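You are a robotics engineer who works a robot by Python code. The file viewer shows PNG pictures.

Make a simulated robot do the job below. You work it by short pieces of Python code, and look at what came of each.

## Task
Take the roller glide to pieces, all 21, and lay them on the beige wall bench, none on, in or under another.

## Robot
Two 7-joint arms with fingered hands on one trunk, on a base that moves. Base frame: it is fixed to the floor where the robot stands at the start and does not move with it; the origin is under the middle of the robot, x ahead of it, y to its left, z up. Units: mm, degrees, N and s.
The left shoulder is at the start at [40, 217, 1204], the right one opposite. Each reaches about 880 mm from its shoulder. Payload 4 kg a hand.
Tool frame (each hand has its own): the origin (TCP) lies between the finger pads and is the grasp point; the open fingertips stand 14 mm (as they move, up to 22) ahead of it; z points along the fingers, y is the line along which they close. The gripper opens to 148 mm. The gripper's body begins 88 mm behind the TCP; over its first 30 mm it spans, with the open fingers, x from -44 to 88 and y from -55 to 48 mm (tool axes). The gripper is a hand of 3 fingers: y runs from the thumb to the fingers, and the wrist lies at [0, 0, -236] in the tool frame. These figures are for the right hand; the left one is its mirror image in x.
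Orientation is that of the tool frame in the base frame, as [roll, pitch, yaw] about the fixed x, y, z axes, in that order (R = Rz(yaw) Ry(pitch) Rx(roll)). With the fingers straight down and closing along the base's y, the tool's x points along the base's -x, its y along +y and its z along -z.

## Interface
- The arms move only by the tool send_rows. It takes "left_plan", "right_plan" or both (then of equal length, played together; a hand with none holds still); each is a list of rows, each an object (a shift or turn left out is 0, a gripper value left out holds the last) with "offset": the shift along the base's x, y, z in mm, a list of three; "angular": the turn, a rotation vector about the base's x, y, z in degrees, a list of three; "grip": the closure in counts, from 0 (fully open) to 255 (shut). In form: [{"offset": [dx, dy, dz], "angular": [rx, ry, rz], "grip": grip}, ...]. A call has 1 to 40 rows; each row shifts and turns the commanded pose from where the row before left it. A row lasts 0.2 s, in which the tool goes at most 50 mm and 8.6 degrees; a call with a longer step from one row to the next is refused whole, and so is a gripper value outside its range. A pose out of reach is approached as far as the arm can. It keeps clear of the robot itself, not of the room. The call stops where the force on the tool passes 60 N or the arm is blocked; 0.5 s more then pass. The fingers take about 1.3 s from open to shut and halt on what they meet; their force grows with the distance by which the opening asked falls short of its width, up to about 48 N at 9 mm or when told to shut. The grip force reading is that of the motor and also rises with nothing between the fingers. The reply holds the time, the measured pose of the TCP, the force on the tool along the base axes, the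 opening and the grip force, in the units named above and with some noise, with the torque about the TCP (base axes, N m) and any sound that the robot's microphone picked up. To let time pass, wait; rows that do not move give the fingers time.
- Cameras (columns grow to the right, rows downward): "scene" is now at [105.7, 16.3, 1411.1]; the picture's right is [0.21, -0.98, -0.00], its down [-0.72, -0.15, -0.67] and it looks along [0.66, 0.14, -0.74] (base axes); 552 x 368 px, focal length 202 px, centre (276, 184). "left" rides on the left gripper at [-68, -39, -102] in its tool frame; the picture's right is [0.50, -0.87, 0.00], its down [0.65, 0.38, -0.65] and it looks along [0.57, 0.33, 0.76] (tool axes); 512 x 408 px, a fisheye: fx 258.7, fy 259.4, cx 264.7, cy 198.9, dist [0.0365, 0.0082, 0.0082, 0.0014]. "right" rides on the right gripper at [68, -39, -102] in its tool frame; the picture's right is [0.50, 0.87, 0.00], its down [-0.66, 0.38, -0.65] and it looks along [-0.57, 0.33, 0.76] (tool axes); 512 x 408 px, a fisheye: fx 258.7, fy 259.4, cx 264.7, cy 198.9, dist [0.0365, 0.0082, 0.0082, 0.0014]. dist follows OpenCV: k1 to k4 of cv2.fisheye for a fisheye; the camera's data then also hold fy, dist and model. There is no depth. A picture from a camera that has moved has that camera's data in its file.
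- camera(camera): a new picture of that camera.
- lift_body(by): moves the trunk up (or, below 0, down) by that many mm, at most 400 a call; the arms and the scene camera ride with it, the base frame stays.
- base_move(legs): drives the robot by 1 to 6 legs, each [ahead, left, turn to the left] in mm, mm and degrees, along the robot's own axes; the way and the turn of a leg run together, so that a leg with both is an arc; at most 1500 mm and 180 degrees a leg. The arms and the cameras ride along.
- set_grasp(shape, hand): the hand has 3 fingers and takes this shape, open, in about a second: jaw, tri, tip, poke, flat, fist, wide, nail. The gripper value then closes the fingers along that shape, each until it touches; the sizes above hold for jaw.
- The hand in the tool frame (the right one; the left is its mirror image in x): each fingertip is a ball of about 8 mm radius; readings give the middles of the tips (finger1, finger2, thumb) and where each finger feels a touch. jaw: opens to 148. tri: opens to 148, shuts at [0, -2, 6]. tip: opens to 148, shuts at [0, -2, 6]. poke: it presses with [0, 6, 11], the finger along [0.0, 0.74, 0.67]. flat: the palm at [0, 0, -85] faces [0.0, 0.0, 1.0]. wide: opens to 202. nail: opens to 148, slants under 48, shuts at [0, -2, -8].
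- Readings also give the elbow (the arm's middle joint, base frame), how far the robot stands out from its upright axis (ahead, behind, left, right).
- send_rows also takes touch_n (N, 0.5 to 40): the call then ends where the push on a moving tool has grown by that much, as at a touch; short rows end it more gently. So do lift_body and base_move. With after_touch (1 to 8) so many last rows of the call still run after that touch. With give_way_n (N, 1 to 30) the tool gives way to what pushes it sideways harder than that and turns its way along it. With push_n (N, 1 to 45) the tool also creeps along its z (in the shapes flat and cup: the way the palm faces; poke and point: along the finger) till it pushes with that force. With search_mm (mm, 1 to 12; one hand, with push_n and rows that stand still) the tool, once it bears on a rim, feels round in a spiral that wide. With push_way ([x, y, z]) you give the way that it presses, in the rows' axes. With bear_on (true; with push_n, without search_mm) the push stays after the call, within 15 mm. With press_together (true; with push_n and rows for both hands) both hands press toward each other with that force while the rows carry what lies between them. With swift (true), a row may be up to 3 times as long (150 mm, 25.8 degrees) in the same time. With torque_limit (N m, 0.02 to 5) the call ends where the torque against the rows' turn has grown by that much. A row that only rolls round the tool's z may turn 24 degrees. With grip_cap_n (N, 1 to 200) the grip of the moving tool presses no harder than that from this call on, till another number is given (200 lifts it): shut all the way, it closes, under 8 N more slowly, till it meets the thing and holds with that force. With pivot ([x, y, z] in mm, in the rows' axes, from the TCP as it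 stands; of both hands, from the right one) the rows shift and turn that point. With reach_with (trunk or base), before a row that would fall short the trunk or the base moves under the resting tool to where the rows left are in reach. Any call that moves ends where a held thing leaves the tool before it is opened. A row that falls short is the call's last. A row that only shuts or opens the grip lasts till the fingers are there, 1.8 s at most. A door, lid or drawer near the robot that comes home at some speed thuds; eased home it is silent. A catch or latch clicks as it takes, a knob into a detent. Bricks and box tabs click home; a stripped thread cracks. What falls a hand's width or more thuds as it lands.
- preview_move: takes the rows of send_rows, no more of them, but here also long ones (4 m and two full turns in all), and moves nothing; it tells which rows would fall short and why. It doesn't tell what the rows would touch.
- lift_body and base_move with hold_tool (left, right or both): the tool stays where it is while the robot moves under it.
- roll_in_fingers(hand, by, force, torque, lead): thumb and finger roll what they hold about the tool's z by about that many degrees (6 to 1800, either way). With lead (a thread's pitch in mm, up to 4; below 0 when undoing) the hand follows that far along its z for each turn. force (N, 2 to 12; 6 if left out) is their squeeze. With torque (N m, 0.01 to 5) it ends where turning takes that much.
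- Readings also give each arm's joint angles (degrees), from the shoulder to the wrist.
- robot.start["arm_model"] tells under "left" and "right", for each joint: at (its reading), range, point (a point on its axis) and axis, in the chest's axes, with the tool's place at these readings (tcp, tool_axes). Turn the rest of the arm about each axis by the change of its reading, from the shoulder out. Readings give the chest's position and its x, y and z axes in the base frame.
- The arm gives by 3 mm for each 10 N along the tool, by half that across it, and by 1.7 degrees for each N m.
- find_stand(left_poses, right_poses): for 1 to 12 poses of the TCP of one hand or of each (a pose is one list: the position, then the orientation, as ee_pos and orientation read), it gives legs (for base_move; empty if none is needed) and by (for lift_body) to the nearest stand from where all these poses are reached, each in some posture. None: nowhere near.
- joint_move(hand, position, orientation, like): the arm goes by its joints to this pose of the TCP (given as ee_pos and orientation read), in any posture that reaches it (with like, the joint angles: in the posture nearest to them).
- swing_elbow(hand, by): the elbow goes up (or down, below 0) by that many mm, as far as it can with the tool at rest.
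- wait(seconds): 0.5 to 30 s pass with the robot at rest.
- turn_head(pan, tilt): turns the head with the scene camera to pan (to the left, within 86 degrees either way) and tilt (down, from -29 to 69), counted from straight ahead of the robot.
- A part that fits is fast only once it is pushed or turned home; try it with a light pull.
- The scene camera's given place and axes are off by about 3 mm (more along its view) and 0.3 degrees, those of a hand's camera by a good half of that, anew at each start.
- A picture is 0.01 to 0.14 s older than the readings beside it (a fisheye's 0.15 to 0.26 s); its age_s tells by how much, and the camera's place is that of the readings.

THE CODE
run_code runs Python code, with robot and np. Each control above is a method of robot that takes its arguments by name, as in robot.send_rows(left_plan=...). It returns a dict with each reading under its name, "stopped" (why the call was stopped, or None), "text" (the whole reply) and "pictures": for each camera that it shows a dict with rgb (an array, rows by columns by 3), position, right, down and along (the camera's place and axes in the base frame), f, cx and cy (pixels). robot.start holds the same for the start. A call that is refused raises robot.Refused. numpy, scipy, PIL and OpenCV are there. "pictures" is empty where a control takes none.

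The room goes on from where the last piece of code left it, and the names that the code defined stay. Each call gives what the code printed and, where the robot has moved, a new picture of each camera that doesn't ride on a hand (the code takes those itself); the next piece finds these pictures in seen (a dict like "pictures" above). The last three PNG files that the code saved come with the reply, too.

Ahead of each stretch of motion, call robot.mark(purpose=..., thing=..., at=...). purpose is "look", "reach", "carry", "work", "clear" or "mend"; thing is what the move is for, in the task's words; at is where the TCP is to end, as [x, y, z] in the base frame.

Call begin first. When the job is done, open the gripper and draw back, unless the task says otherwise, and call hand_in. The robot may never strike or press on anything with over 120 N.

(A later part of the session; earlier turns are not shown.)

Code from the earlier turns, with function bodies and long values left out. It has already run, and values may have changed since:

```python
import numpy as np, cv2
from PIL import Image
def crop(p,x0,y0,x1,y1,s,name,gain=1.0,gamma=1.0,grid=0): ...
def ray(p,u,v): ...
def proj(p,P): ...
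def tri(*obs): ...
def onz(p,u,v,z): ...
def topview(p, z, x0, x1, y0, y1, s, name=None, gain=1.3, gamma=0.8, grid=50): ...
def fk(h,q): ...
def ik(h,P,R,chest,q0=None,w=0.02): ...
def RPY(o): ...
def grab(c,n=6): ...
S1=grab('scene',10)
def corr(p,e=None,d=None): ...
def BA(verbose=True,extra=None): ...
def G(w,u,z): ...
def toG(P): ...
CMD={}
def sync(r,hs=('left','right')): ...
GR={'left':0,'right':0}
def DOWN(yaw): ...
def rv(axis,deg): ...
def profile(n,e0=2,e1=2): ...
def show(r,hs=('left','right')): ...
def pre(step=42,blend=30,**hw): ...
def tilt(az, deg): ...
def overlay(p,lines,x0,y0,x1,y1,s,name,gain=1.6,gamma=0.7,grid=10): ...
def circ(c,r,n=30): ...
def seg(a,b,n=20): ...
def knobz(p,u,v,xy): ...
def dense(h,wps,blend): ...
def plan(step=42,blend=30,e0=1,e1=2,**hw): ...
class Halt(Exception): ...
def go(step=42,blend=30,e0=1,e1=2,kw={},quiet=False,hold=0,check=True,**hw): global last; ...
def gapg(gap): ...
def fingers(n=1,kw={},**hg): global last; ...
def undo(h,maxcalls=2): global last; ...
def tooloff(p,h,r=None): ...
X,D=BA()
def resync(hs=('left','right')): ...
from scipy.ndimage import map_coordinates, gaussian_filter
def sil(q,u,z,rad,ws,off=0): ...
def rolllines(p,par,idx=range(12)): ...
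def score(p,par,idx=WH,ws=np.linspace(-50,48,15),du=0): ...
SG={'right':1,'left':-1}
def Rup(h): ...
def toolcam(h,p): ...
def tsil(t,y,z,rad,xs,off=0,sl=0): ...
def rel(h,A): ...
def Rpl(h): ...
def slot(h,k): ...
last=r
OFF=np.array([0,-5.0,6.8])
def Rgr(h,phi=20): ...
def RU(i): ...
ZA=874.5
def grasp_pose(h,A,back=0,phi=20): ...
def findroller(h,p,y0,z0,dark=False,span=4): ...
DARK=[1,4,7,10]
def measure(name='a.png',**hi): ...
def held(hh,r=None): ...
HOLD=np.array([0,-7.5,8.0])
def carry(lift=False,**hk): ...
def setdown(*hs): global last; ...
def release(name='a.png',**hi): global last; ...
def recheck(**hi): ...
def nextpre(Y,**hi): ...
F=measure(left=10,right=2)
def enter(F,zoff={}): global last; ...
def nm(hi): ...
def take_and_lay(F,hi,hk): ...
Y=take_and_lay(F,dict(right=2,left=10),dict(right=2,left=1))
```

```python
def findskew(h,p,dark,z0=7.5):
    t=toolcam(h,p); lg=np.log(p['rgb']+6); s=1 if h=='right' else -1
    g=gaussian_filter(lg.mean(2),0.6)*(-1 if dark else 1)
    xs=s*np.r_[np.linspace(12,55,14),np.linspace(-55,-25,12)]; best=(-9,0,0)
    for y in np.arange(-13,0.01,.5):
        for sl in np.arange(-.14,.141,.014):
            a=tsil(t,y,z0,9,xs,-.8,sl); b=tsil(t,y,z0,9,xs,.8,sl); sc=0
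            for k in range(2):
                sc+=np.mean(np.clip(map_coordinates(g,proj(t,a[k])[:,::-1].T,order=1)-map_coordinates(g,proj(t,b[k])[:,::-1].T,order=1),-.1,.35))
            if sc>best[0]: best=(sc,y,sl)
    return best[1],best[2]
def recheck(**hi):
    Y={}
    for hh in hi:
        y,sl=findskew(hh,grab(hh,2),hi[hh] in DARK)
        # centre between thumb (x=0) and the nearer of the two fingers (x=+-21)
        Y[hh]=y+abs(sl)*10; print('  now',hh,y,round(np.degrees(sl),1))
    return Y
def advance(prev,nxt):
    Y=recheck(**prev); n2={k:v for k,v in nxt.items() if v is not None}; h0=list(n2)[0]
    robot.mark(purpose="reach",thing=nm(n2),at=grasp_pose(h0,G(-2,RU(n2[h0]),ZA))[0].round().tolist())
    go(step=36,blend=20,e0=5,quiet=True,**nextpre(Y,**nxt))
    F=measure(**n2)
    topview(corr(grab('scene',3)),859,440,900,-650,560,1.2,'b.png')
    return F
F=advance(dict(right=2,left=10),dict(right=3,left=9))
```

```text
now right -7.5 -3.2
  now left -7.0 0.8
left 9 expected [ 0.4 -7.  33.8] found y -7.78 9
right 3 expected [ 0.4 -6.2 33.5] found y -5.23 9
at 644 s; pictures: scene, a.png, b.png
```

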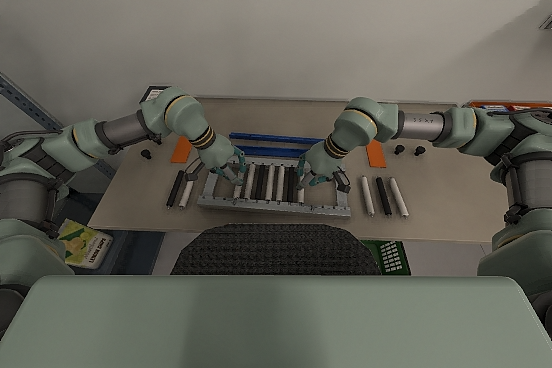

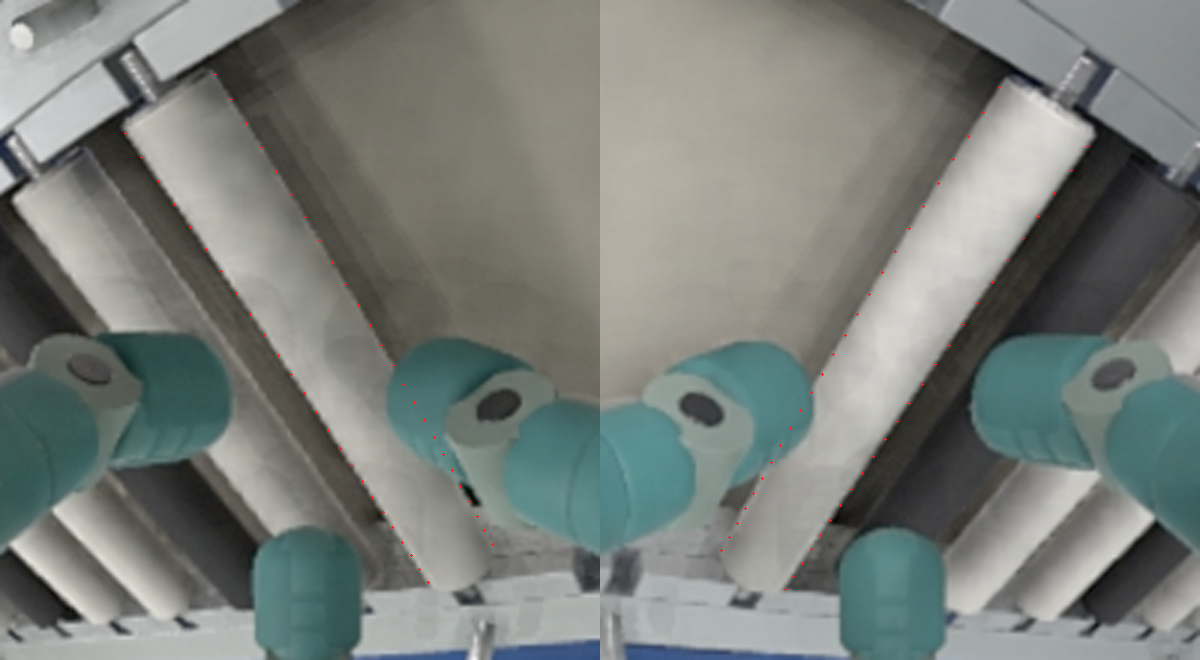

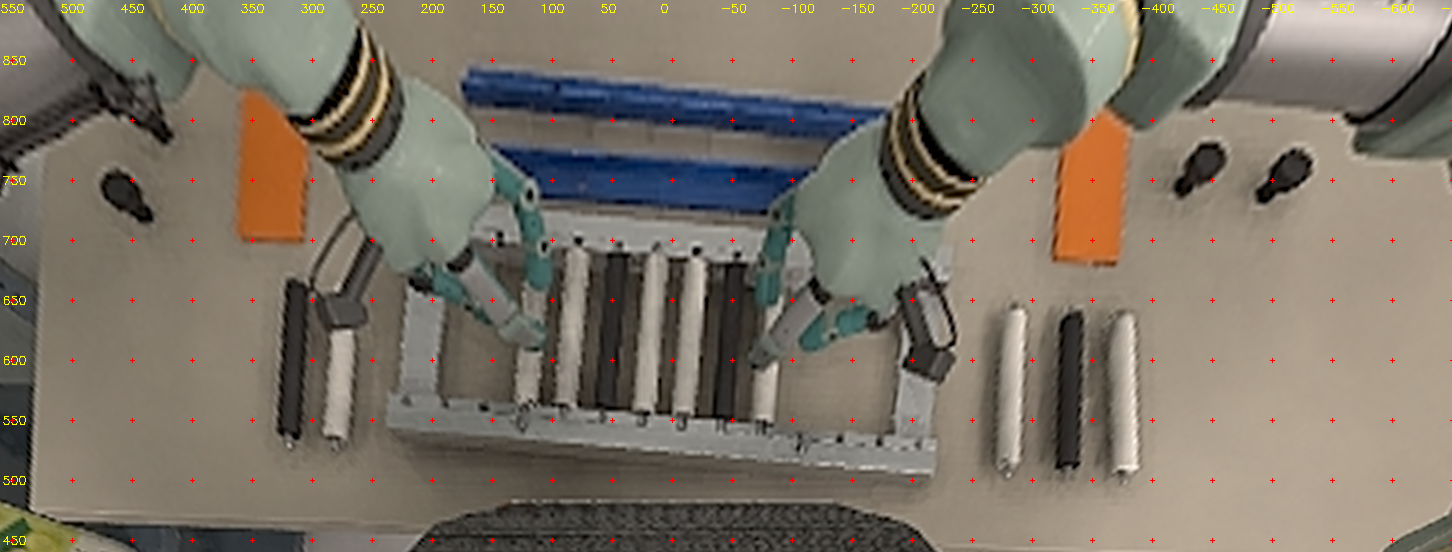

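```python
Y=take_and_lay(F,dict(right=3,left=9),dict(right=3,left=2))
```

```text
grip left 14.6 tips [[-6.7, 8.3, 4.3], [5.0, 8.2, 5.4], [0.4, -20.3, 5.2]] touch [[-5.1, 5.1, 3.7], [3.3, 5.1, 4.5], [-0.2, -15.0, 5.6]] F [0.0, -3.8, 0.2]
  grip right 15.2 tips [[5.8, 7.0, 5.9], [-6.5, 7.0, 6.2], [0.2, -21.2, 5.9]] touch [[2.9, 3.2, 6.3], [-2.7, 4.6, 5.5], [-0.4, -15.7, 7.3]] F [-0.1, 2.9, 1.1]
right cmd [ 568.7 -411.9  866.8] meas [570.2, -412.2, 866.5]
left cmd [598.1 351.5 865.4] meas [599.3, 351.8, 864.9]
  down right [570.2, -412.2, 866.5] [-0.9, 0.3, 0.9] touch [None, None, [-0.1, -16.9, 7.6]]
left cmd [598.1 351.5 864.7] meas [599.2, 351.7, 864.8]
  down left [599.2, 351.7, 864.8] [0.3, 0.7, -0.3] touch [[-3.7, 5.4, 4.1], [1.6, 3.5, 5.1], [0.0, -15.8, 7.0]]
  released left y -6.5 touch None tips [[-20.9, 13.2, 5.8], [21.0, 12.1, 6.1], [0.5, -25.3, 4.7]] F [-0.16, -0.18, 0.51]
  released right y -4.25 touch None tips [[21.2, 12.9, 6.1], [-21.9, 12.4, 5.5], [-0.3, -24.6, 5.8]] F [-0.03, -0.08, 0.36]
at 656 s; pictures: scene, c.png
```

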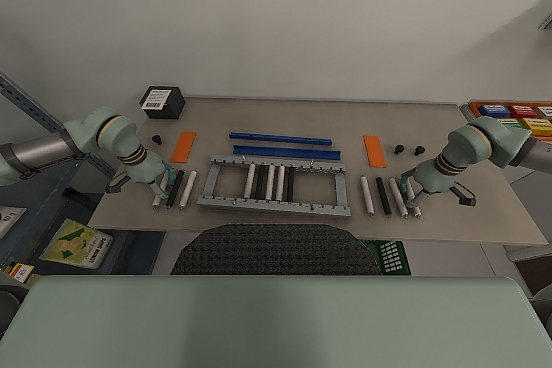

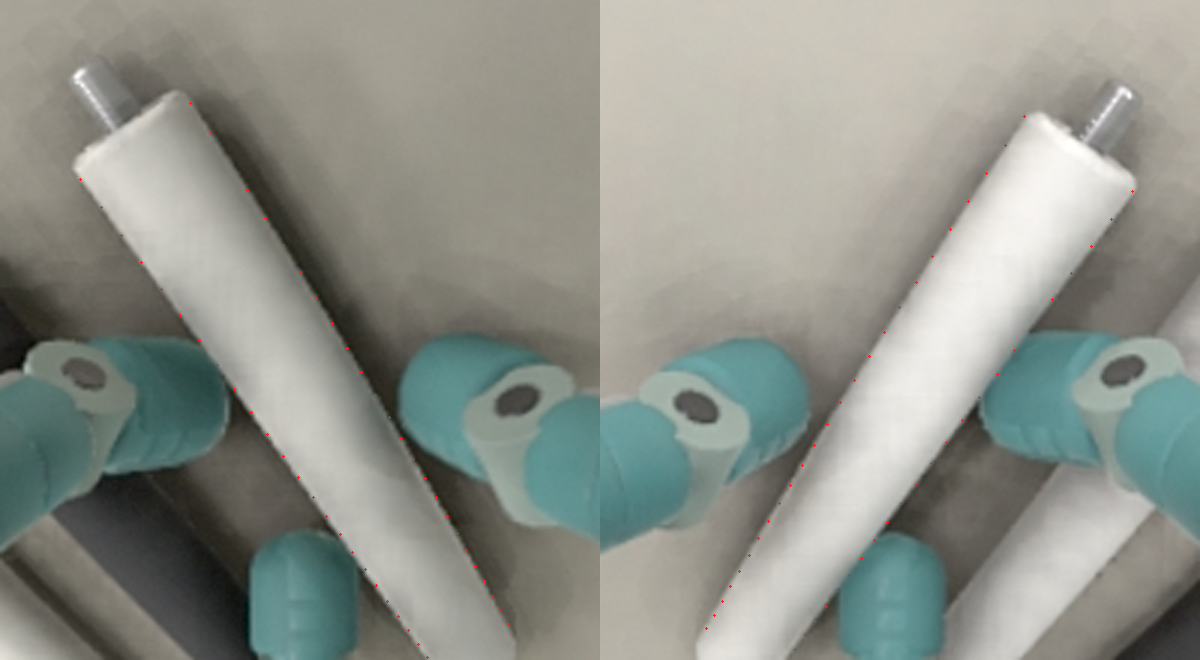

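```python
F=advance(dict(right=3,left=9),dict(right=4,left=8))
show(last)
```

```text
now right -4.5 0.0
  now left -6.5 0.0
left 8 expected [ 0.4 -3.3 32.3] found y -5.56 9.25
right 4 expected [ 0.6 -6.3 31.8] found y -6.01 9
t 659.4 stopped: None
  left [614.4, 89.5, 905.9] [159.7, 0.3, -4.7] F [0.5, 0.2, 0.4] M [0.01, -0.03, 0.01] gap 32.0 gf 0.1 q [69.2, 39.8, -76.3, 116.1, -124.8, 93.4, 130.6]
     tips [[-20.4, 11.9, 5.8], [20.9, 12.5, 7.2], [-0.8, -23.9, 5.6]] err [-0.1  1.6 -1.1]
  right [603.1, -51.4, 906.5] [160.2, 0.2, 175.1] F [0.4, 0.5, 0.5] M [-0.01, -0.01, 0.0] gap 30.5 gf 0.0 q [81.8, 35.7, -94.1, 120.5, -122.8, 77.7, 158.4]
     tips [[19.8, 12.3, 5.5], [-20.5, 11.7, 6.9], [-0.1, -24.4, 6.0]] err [ 0.7  1.6 -0.5]
   > left joints allow a turn about the tool's z of: [310.0, -70.0]
   > right joints allow a turn about the tool's z of: [50.0, -350.0]
at 659 s; pictures: scene, a.png, b.png
```

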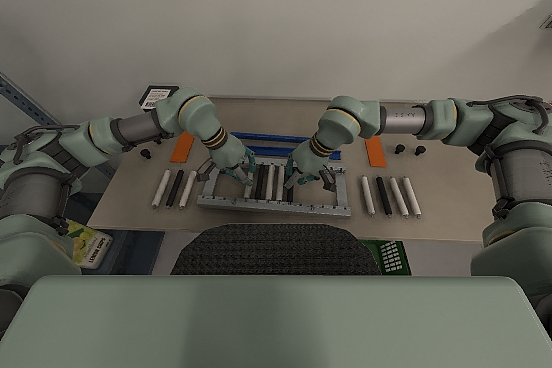

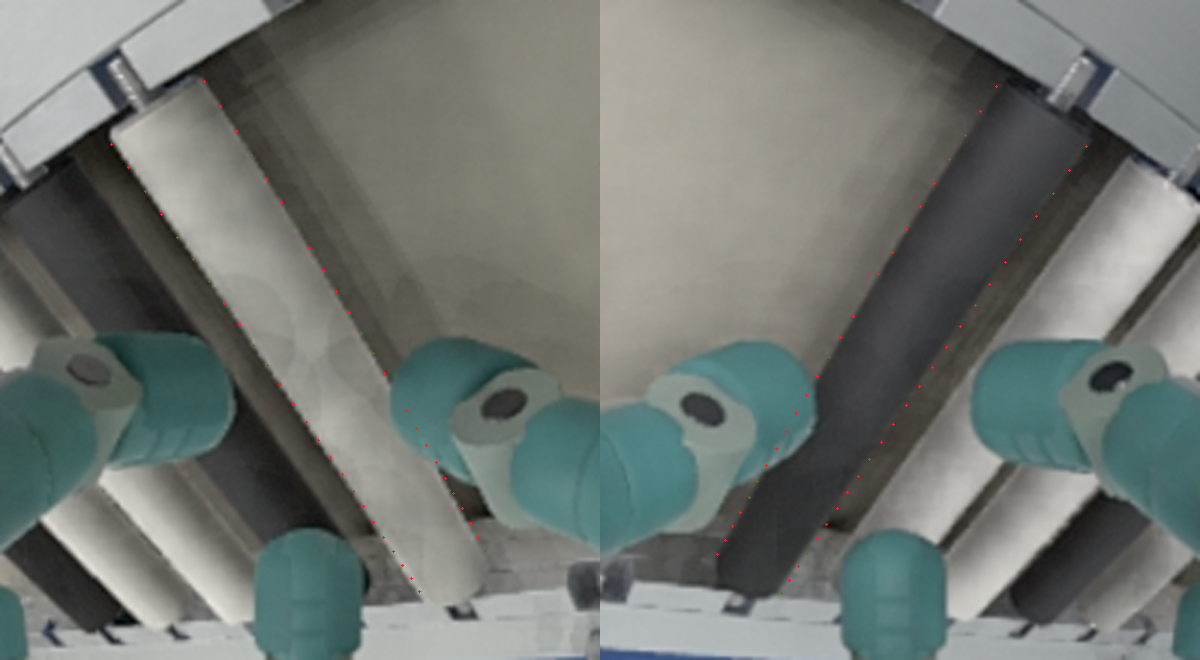

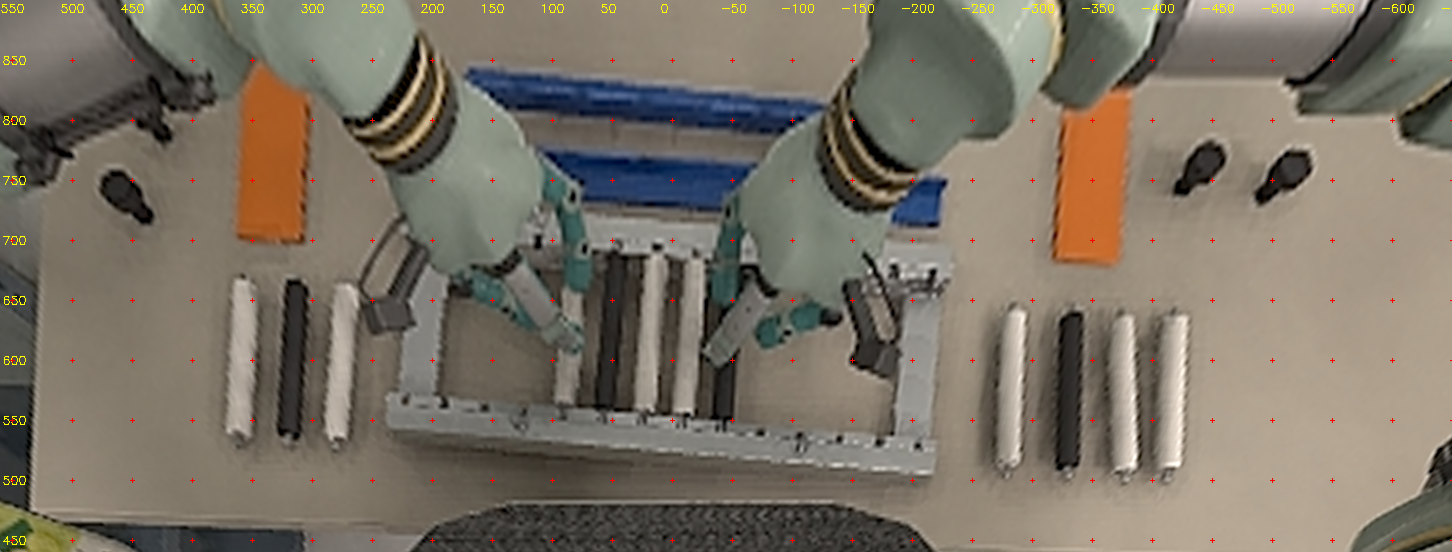

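```python
Y=take_and_lay(F,dict(right=4,left=8),dict(right=4,left=3))
```

```text
grip left 15.1 tips [[-9.0, 6.7, 2.1], [2.8, 7.2, 4.4], [0.3, -20.2, 5.8]] touch [None, [1.1, 4.3, 5.2], [-0.7, -15.2, 7.4]] F [-0.6, -0.6, 0.5]
  grip right 15.0 tips [[5.0, 6.8, 6.0], [-6.4, 6.9, 6.6], [-0.3, -20.5, 6.3]] touch [[3.1, 3.9, 5.4], [-2.5, 4.2, 6.7], [-0.6, -14.9, 7.3]] F [0.6, 4.8, 1.4]
right cmd [ 566.8 -457.9  869. ] meas [567.6, -456.0, 868.3]
left cmd [602.2 392.7 869.9] meas [602.5, 393.7, 868.6]
  down right [567.6, -456.0, 868.3] [0.5, 0.3, 1.4] touch [None, None, [0.6, -16.0, 6.2]]
left cmd [602.2 392.7 866.9] meas [601.0, 392.6, 867.6]
  down left [601.0, 392.6, 867.6] [0.1, 0.2, 0.7] touch [None, [0.1, 3.2, 4.1], [-0.1, -15.9, 7.2]]
  released left y -11.25 touch None tips [[-20.4, 11.9, 6.6], [21.1, 11.3, 4.7], [0.1, -25.2, 5.9]] F [-0.07, 0.08, 0.54]
  released right y -5.0 touch None tips [[21.1, 11.8, 6.0], [-22.1, 11.6, 6.0], [0.9, -25.8, 6.8]] F [-0.09, -0.34, 0.92]
at 673 s; pictures: scene, c.png
```

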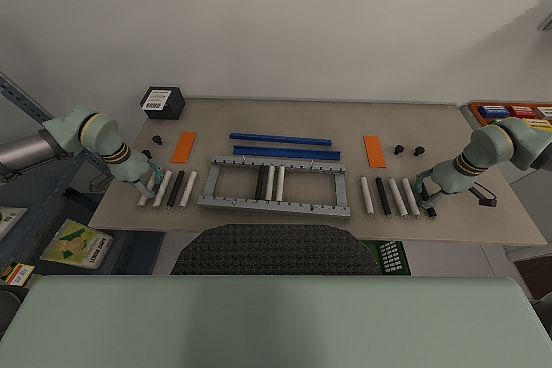

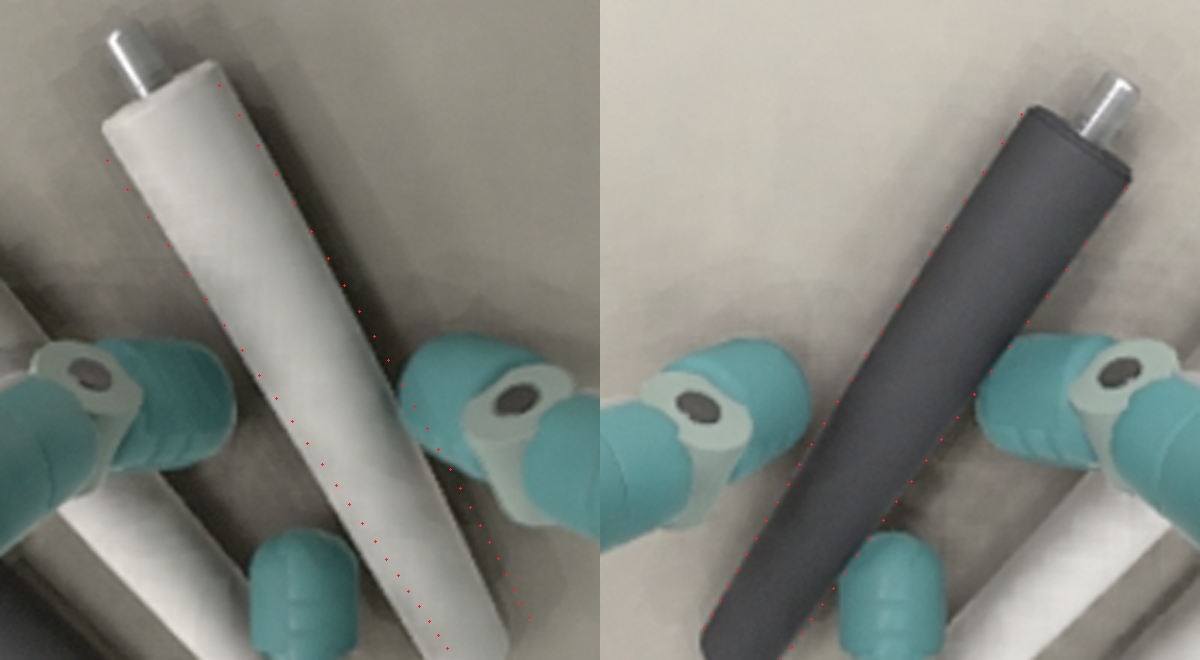

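```python
Y=recheck(right=4,left=8)
hw=nextpre(Y,right=5,left=None)
p=CMD['left'][0]
hw['left']+=[(p+[5,-40,58],Rgr('left',6)),(G(-2,170,930),Rgr('left',16),gapg(31))]
robot.mark(purpose="reach",thing="roller 6 (right hand) and roller 8 (left hand)",at=grasp_pose('right',G(-2,RU(5),ZA))[0].round().tolist())
go(step=38,blend=20,e0=5,quiet=True,**hw)
F=measure(right=5); show(last)
im=topview(corr(grab('scene',3)),859,440,900,-650,560,1.2,'b.png')
```

```text
now right -5.5 0.0
  now left -8.5 3.2
right 5 expected [ 0.2 -3.  33.5] found y -4.54 9.25
t 678.1 stopped: None
  left [621.2, 171.0, 930.0] [163.9, 0.0, -5.0] F [-0.9, -0.3, -0.1] M [0.01, -0.01, -0.02] gap 32.3 gf 0.1 q [73.2, 49.5, -76.6, 116.6, -121.5, 97.3, 120.7]
     tips [[-20.7, 12.2, 5.8], [19.5, 12.7, 5.3], [0.0, -23.4, 5.4]] err [-0.3  1.2  0. ]
  right [605.1, -23.1, 907.0] [160.0, 0.1, 175.0] F [-0.6, 0.3, -0.3] M [0.01, -0.02, 0.02] gap 30.5 gf 0.0 q [82.3, 30.7, -95.5, 117.9, -123.3, 76.6, 161.7]
     tips [[19.6, 11.4, 5.9], [-21.4, 12.8, 5.7], [0.1, -24.2, 5.5]] err [-0.1 -2.1 -0. ]
   > left joints allow a turn about the tool's z of: [300.0, -80.0]
   > right joints allow a turn about the tool's z of: [50.0, -350.0]
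at 678 s; pictures: scene, a.png, b.png
```

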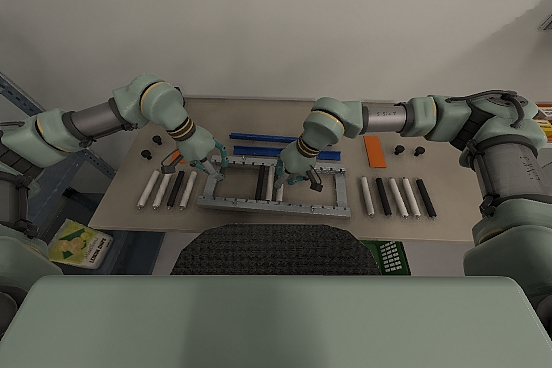

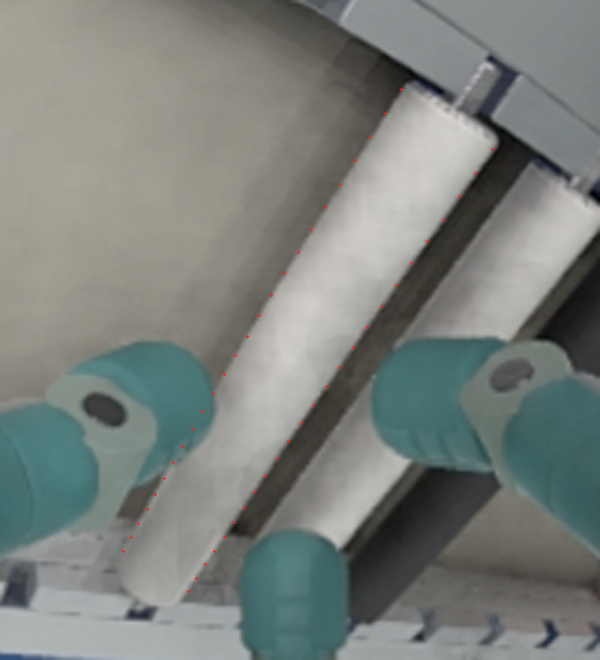

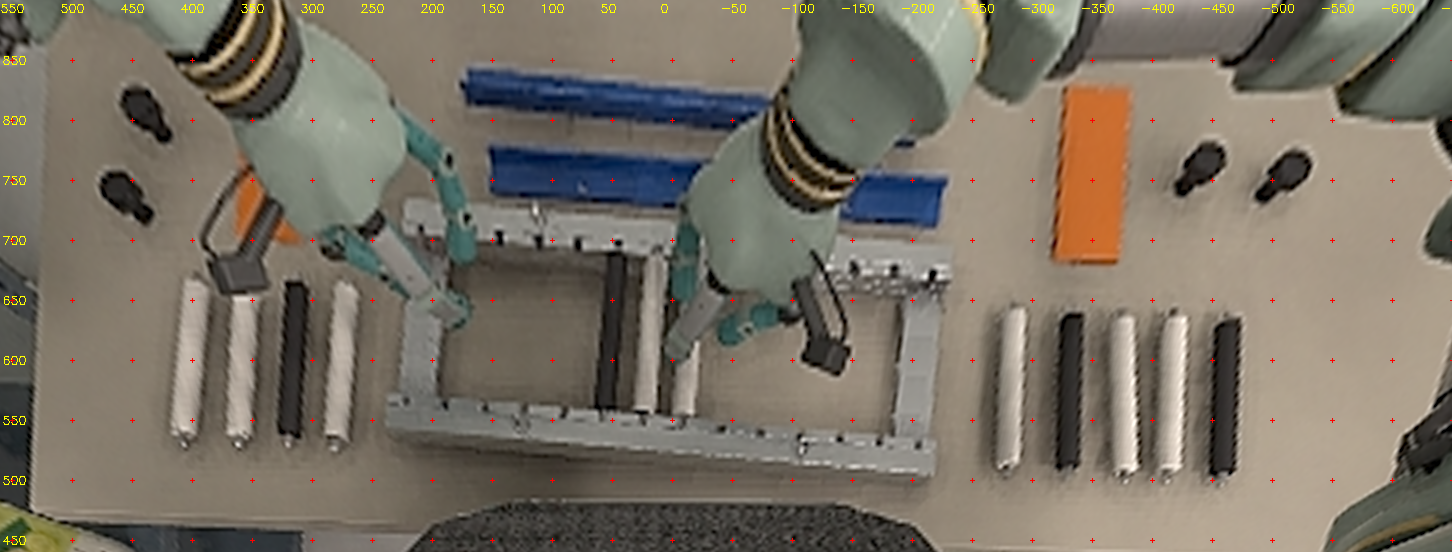

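```python
def carrypath(hh,k):
    P=slot(hh,k)-Rpl(hh)@HOLD; p=CMD[hh][0]+[0,0,25]; s=-SG[hh]
    return [(p,),(p+[0,25*s,10],Rgr(hh,16)),(P+[0,-8*s,42],Rpl(hh)),(P+[0,0,7],Rpl(hh))]
if not enter(F): raise Halt('no sound grip')
Tp,Rg=grasp_pose('left',G(-2,RU(7),ZA),26)
robot.mark(purpose="carry",thing="roller 6 (right hand)",at=(slot('right',5)-Rpl('right')@HOLD).round().tolist())
r=go(step=38,blend=30,e0=5,e1=3,quiet=True,right=carrypath('right',5),left=[(Tp+Rg@[0,0,-20],Rg),(Tp,Rg)])
if not held('right'): raise Halt('lost')
setdown('right')
robot.mark(purpose="clear",thing="roller 6 (right hand)",at=(CMD['right'][0]+[0,0,25]).round().tolist())
Y=release(name='c.png',right=5)
F=measure(left=7)
```

```text
grip right 14.6 tips [[5.6, 8.1, 1.6], [-7.7, 9.0, 2.3], [0.3, -18.3, 6.6]] touch [[3.8, 4.1, 3.7], [-5.0, 4.3, 5.5], [0.5, -13.4, 6.7]] F [-0.1, -0.4, -0.4]
right cmd [ 564.4 -503.4  866.4] meas [565.6, -503.0, 867.6]
  down right [565.6, -503.0, 867.6] [-0.6, 0.2, 0.9] touch [[2.7, 4.9, 4.7], [-4.3, 5.6, 5.1], [-0.6, -13.5, 5.6]]
  released right y -5.5 touch None tips [[21.6, 12.5, 5.6], [-22.1, 12.8, 5.0], [0.4, -25.0, 6.1]] F [0.02, -0.01, 0.38]
left 7 expected [ 0.  -3.2 32.1] found y -5.17 9
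at 689 s; pictures: scene, c.png, a.png
```

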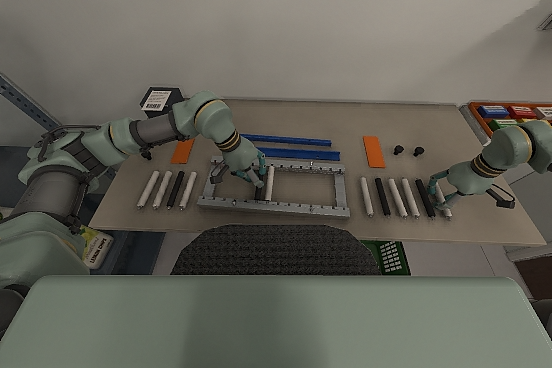

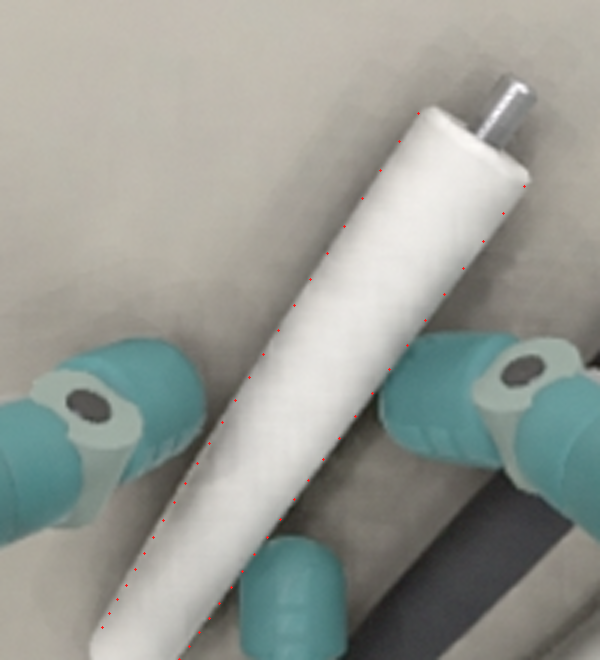

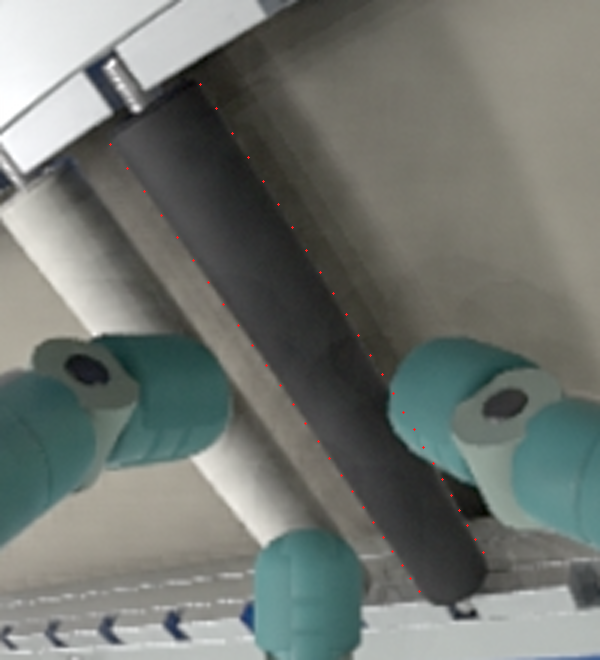

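```python
robot.mark(purpose="reach",thing="roller 8 (left hand)",at=grasp_pose('left',G(-2,RU(7),ZA))[0].round().tolist())
if not enter(F): raise Halt('no sound grip')
Y=recheck(right=5)
w=nextpre(Y,right=None)['right']; p=CMD['right'][0]
Tp,Rg=grasp_pose('right',G(-2,RU(6),ZA),26,phi=0)
w+=[(p+[5,40,58],Rpl('right')),(Tp+Rg@[0,0,-22],Rg,gapg(32)),(Tp,Rg)]
robot.mark(purpose="carry",thing="roller 8 (left hand)",at=(slot('left',4)-Rpl('left')@HOLD).round().tolist())
r=go(step=40,blend=25,e0=5,e1=3,quiet=True,left=carrypath('left',4),right=w)
if not held('left'): raise Halt('lost')
setdown('left')
robot.mark(purpose="clear",thing="roller 8 (left hand)",at=(CMD['left'][0]+[0,0,25]).round().tolist())
Y=release(name='c.png',left=7)
F=measure(right=6)
```

```text
grip left 15.1 tips [[-4.8, 7.5, 5.7], [6.2, 7.8, 5.6], [0.2, -21.9, 5.8]] touch [[-2.3, 3.2, 7.4], [4.0, 3.4, 5.9], [0.5, -15.7, 7.0]] F [-1.1, -4.1, 1.8]
  now right -5.5 0.8
left cmd [602.6 436.7 867. ] meas [603.0, 435.9, 867.5]
  down left [603.0, 435.9, 867.5] [0.1, -0.6, -0.2] touch [None, None, [0.9, -17.0, 7.0]]
  released left y -4.5 touch None tips [[-22.1, 13.3, 5.5], [20.7, 12.6, 5.6], [-0.3, -25.1, 6.4]] F [0.13, 0.03, 0.3]
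right 6 expected [ 1.5 -3.8 33. ] found y -3.33 9.25
at 701 s; pictures: scene, c.png, a.png
```

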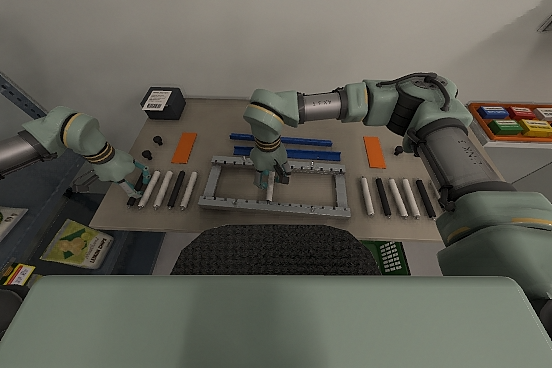

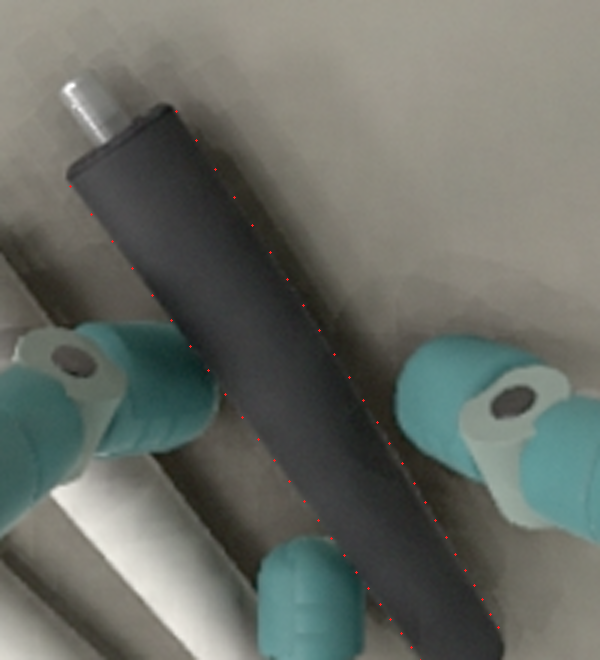

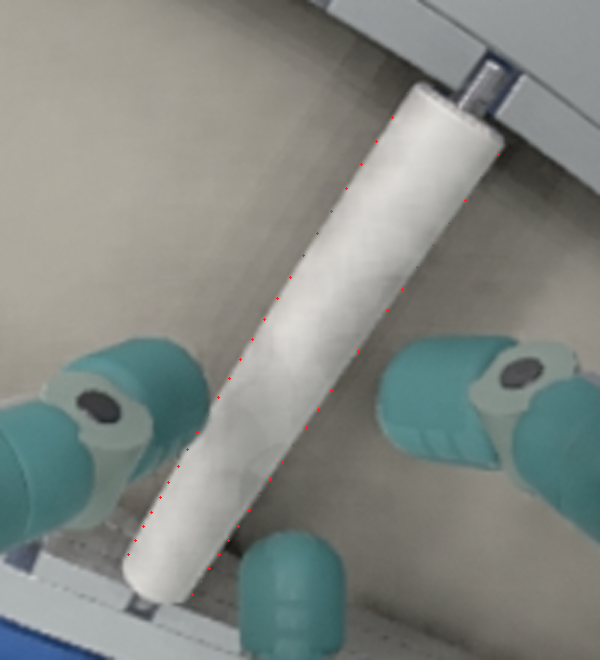

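```python
robot.mark(purpose="reach",thing="roller 7, the last (right hand)",at=grasp_pose('right',G(-2,RU(6),ZA),phi=0)[0].round().tolist())
if not enter(F): raise Halt('no sound grip')
Y=recheck(left=7)
w=nextpre(Y,left=None)['left']; p=CMD['left'][0]
w+=[(p+[-5,-5,75],),(np.array([540,370,1060.]),)]
P=slot('right',6)-Rpl('right')@HOLD; pr=CMD['right'][0]+[0,0,25]
robot.mark(purpose="carry",thing="roller 7, the last (right hand)",at=P.round().tolist())
r=go(step=40,blend=25,e0=5,e1=3,quiet=True,right=[(pr,),(pr+[0,-25,12],),(P+[0,8,42],Rpl('right')),(P+[0,0,7],)],left=w)
if not held('right'): raise Halt('lost')
setdown('right')
robot.mark(purpose="clear",thing="roller 7, the last (right hand)",at=[520,-430,1060])
Y=release(name='c.png',right=6)
```

```text
grip right 15.2 tips [[6.2, 6.5, 2.7], [-6.9, 7.3, 1.7], [0.1, -20.3, 6.2]] touch [[3.8, 4.4, 3.1], [-4.5, 3.8, 4.0], [-1.1, -15.4, 6.0]] F [0.1, -0.7, 0.2]
  now left -4.0 0.0
right cmd [ 563.4 -548.9  867. ] meas [564.1, -551.6, 866.7]
  down right [564.1, -551.6, 866.7] [0.3, 0.7, -0.6] touch [[3.2, 3.9, 3.5], None, [-0.7, -14.4, 6.0]]
  released right y -5.75 touch None tips [[21.2, 12.1, 7.0], [-21.8, 12.3, 6.7], [0.0, -24.9, 5.9]] F [-0.15, -0.06, 0.32]
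at 714 s; pictures: scene, c.png
```

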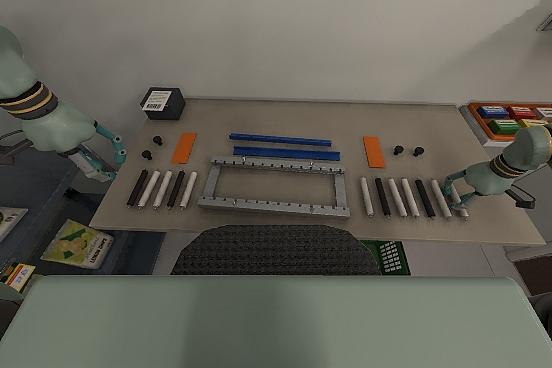

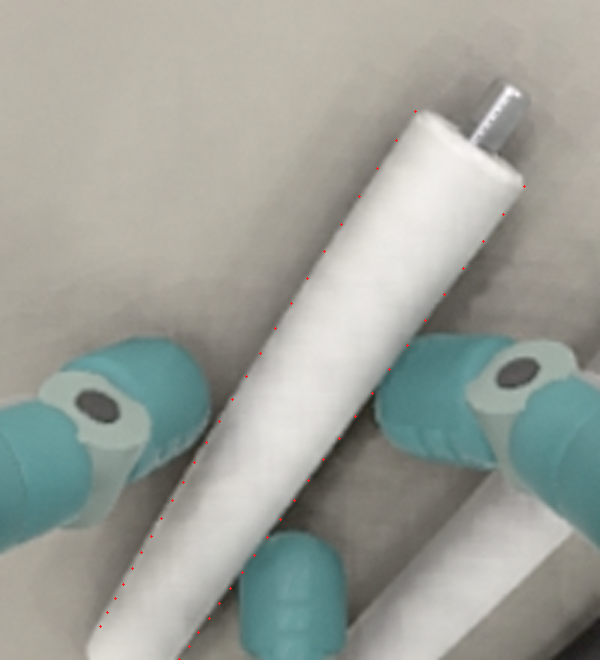

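```python
Y=recheck(right=6)
w=nextpre(Y,right=None)['right']; p=CMD['right'][0]
w+=[(p+[-5,5,75],),(np.array([520,-460,1060.]),None,0)]
robot.mark(purpose="clear",thing="roller glide's pieces",at=[520,-460,1060])
r=go(step=36,blend=25,e0=5,e1=2,right=w,left=[(None,None,0)],hold=2)
SF=grab('scene',8)
topview(corr(SF),857,430,1080,-790,580,1.15,'b.png')
crop(SF,90,80,500,245,4,'a.png',1.3,0.8,0)
crop(grab('left',3),0,0,512,408,2,'c.png',1.3,0.8,0)
```

```text
now right -6.0 0.8
t 716.7 stopped: None
  right [519.5, -459.8, 1059.0] [180.0, 0.1, 177.7] F [0.5, -0.2, -0.4] M [0.02, -0.01, 0.03] gap 146.1 gf 0.1 q [99.2, 86.7, -81.3, 118.3, -130.0, 133.0, 76.1]
     tips [[71.4, 41.7, 5.8], [-71.6, 40.4, 5.5], [0.1, -82.1, 6.4]] err [-0.5  0.2 -1. ]
  left [541.5, 370.3, 1058.1] [180.0, 0.2, -2.5] F [0.2, 0.0, 0.2] M [-0.01, 0.0, 0.01] gap 147.1 gf 0.0 q [93.6, 75.3, -74.7, 125.3, -126.4, 132.0, 91.0]
     tips [[-71.1, 41.0, 5.8], [71.4, 40.8, 5.7], [0.0, -82.9, 6.2]] err [ 1.5  0.3 -1.9]
   > left_mean force: [0.24, -0.02, 0.1]
   > right_mean force: [-0.21, -0.3, 0.54]
   > left joints allow a turn about the tool's z of: [270.0, -100.0]
   > right joints allow a turn about the tool's z of: [90.0, -250.0]
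at 717 s; pictures: scene, b.png, a.png, c.png
```

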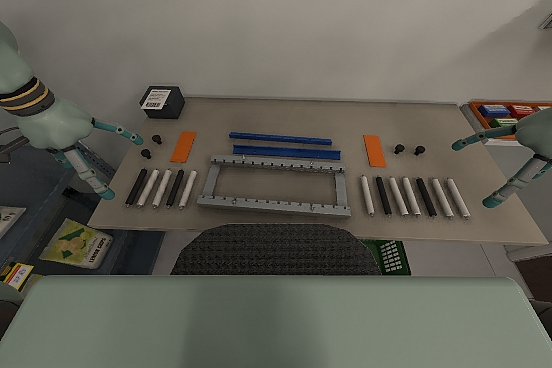

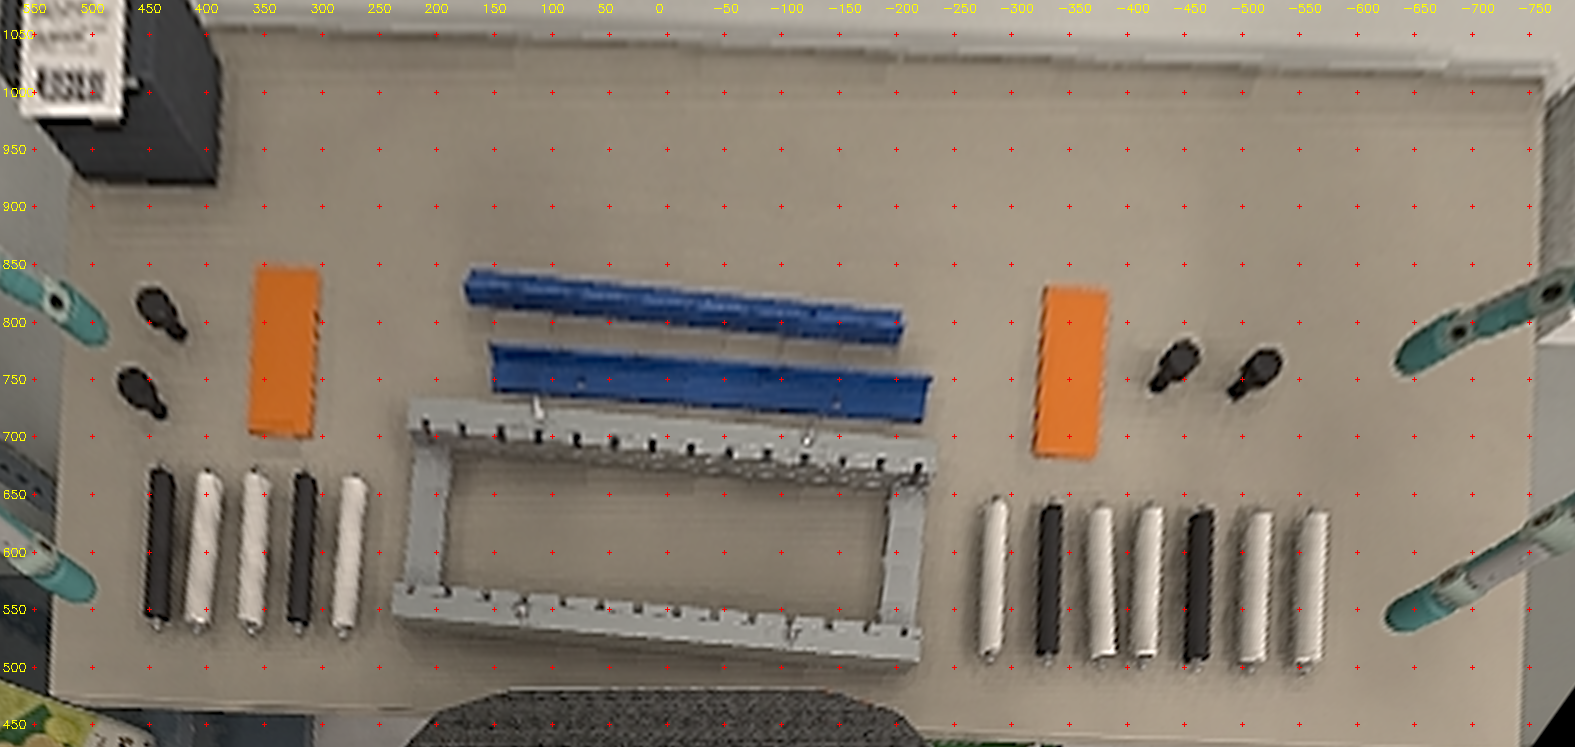

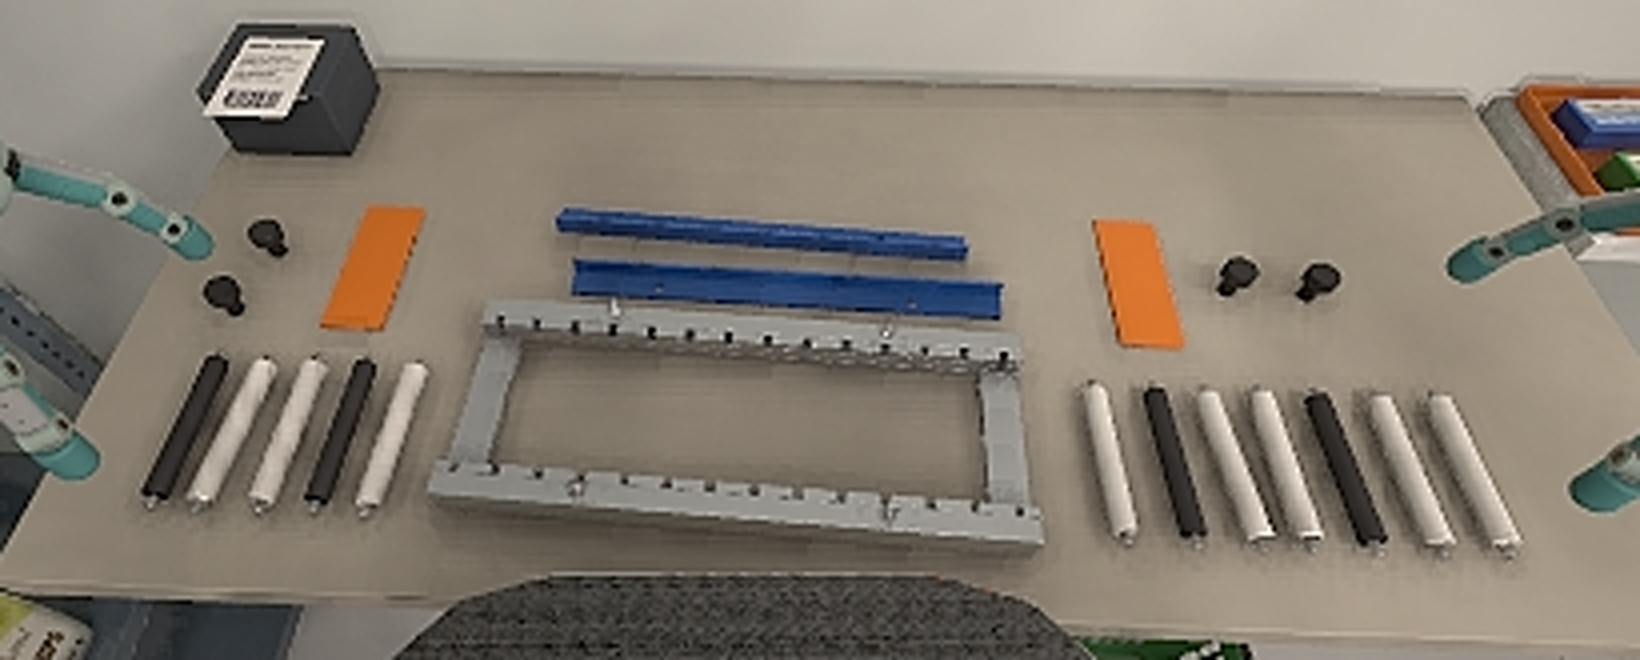

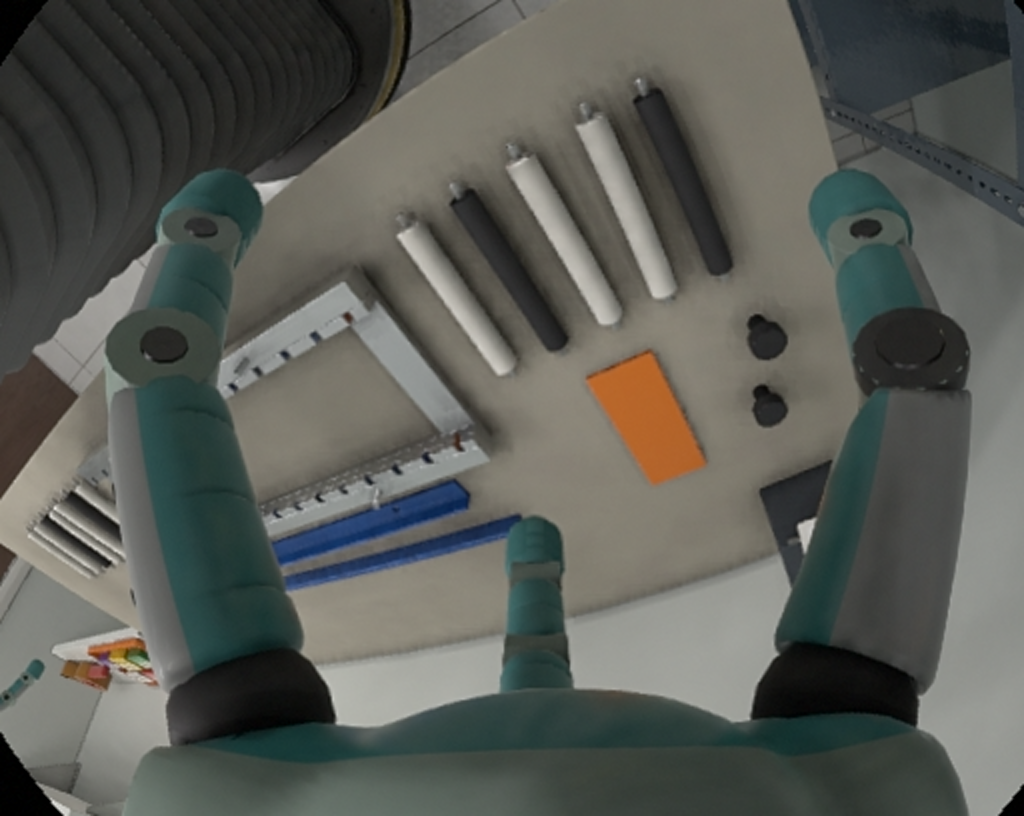

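```python
A0={c:grab(c,4) for c in ('left','right')}
r=robot.wait(seconds=2); last=r
A1={c:grab(c,4) for c in ('left','right')}
ims=[]
for c in A0:
    d=np.abs(gaussian_filter(A0[c]['rgb'].mean(2),1)-gaussian_filter(A1[c]['rgb'].mean(2),1)); print(c,d.max().round(1),(d>15).sum())
    ims.append(crop(A1[c],0,0,512,408,1.6,'tmp.jpg',1.3,0.8))
Image.fromarray(np.hstack(ims)).save('a.png')
SG2=grab('scene',4)
for nm_,p in (('start',S1),('end',SG2)):
    print(nm_,p['position'])
print('frame near right corner now',onz(corr(SG2),350.5,215.5,878.6),'was',X['fNR'].round(1))
```

```text
left 48.3 817
right 74.1 2694
start [ 2.8510e+02 -1.0000e+00  1.3976e+03]
end [ 2.8270e+02 -5.0000e-01  1.3977e+03]
frame near right corner now [ 495.6 -210.6  878.6] was [ 495.6 -210.6  878.6]
at 719 s; pictures: scene, a.png
```

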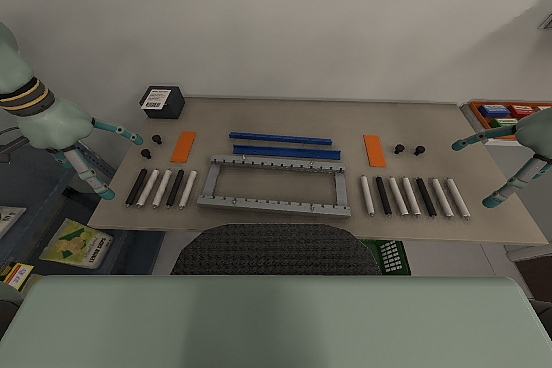

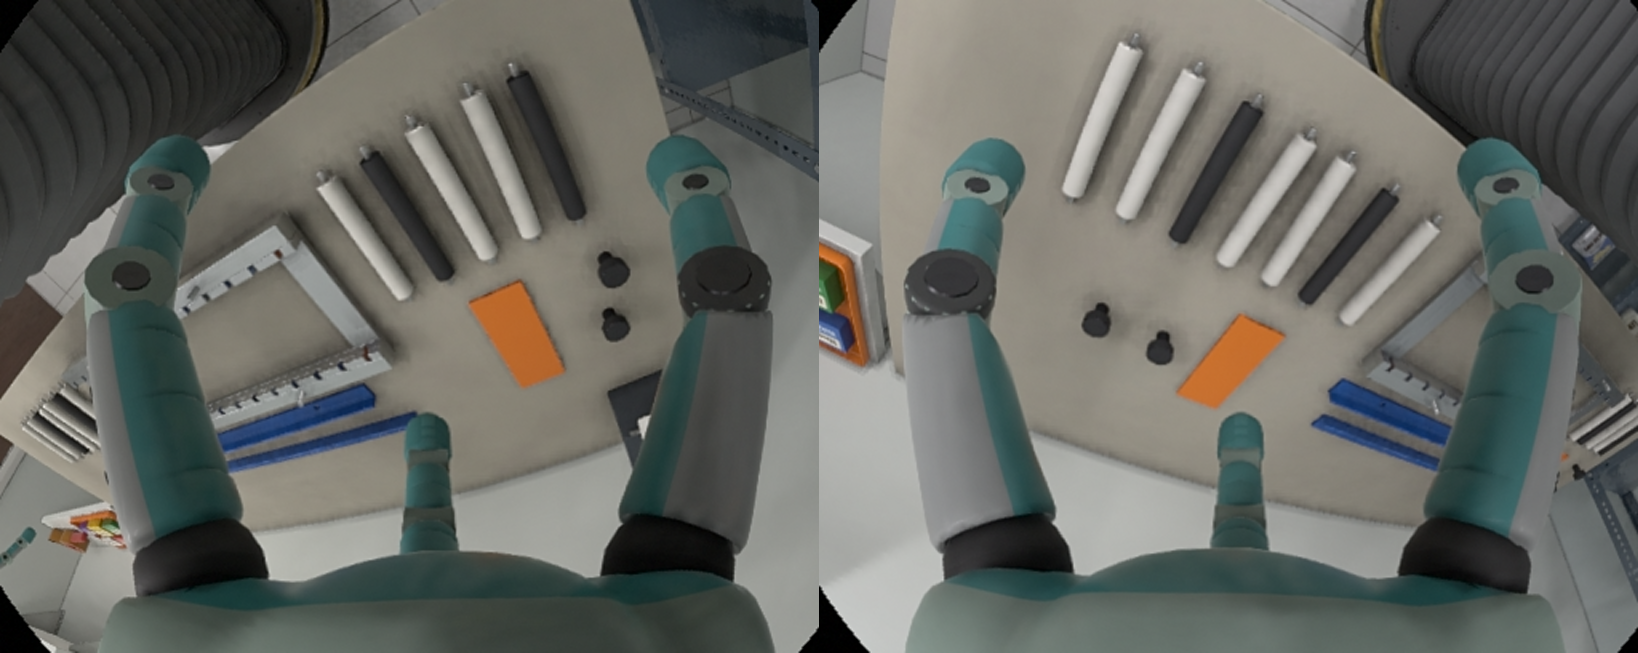

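```python
ims=[]
for c in A0:
    d=gaussian_filter(A1[c]['rgb'].mean(2),0.7)-gaussian_filter(A0[c]['rgb'].mean(2),0.7)
    ims.append(cv2.resize(np.clip(128+d*4,0,255).astype(np.uint8),None,fx=1.6,fy=1.6))
Image.fromarray(np.hstack(ims)).save('a.png')
d=gaussian_filter(SG2['rgb'].mean(2),0.6)-gaussian_filter(SF['rgb'].mean(2),0.6)
Image.fromarray(cv2.resize(np.clip(128+d[80:245,90:500]*4,0,255).astype(np.uint8),None,fx=3.5,fy=3.5)).save('b.png')
```

```text
at 719 s; pictures: a.png, b.png
```

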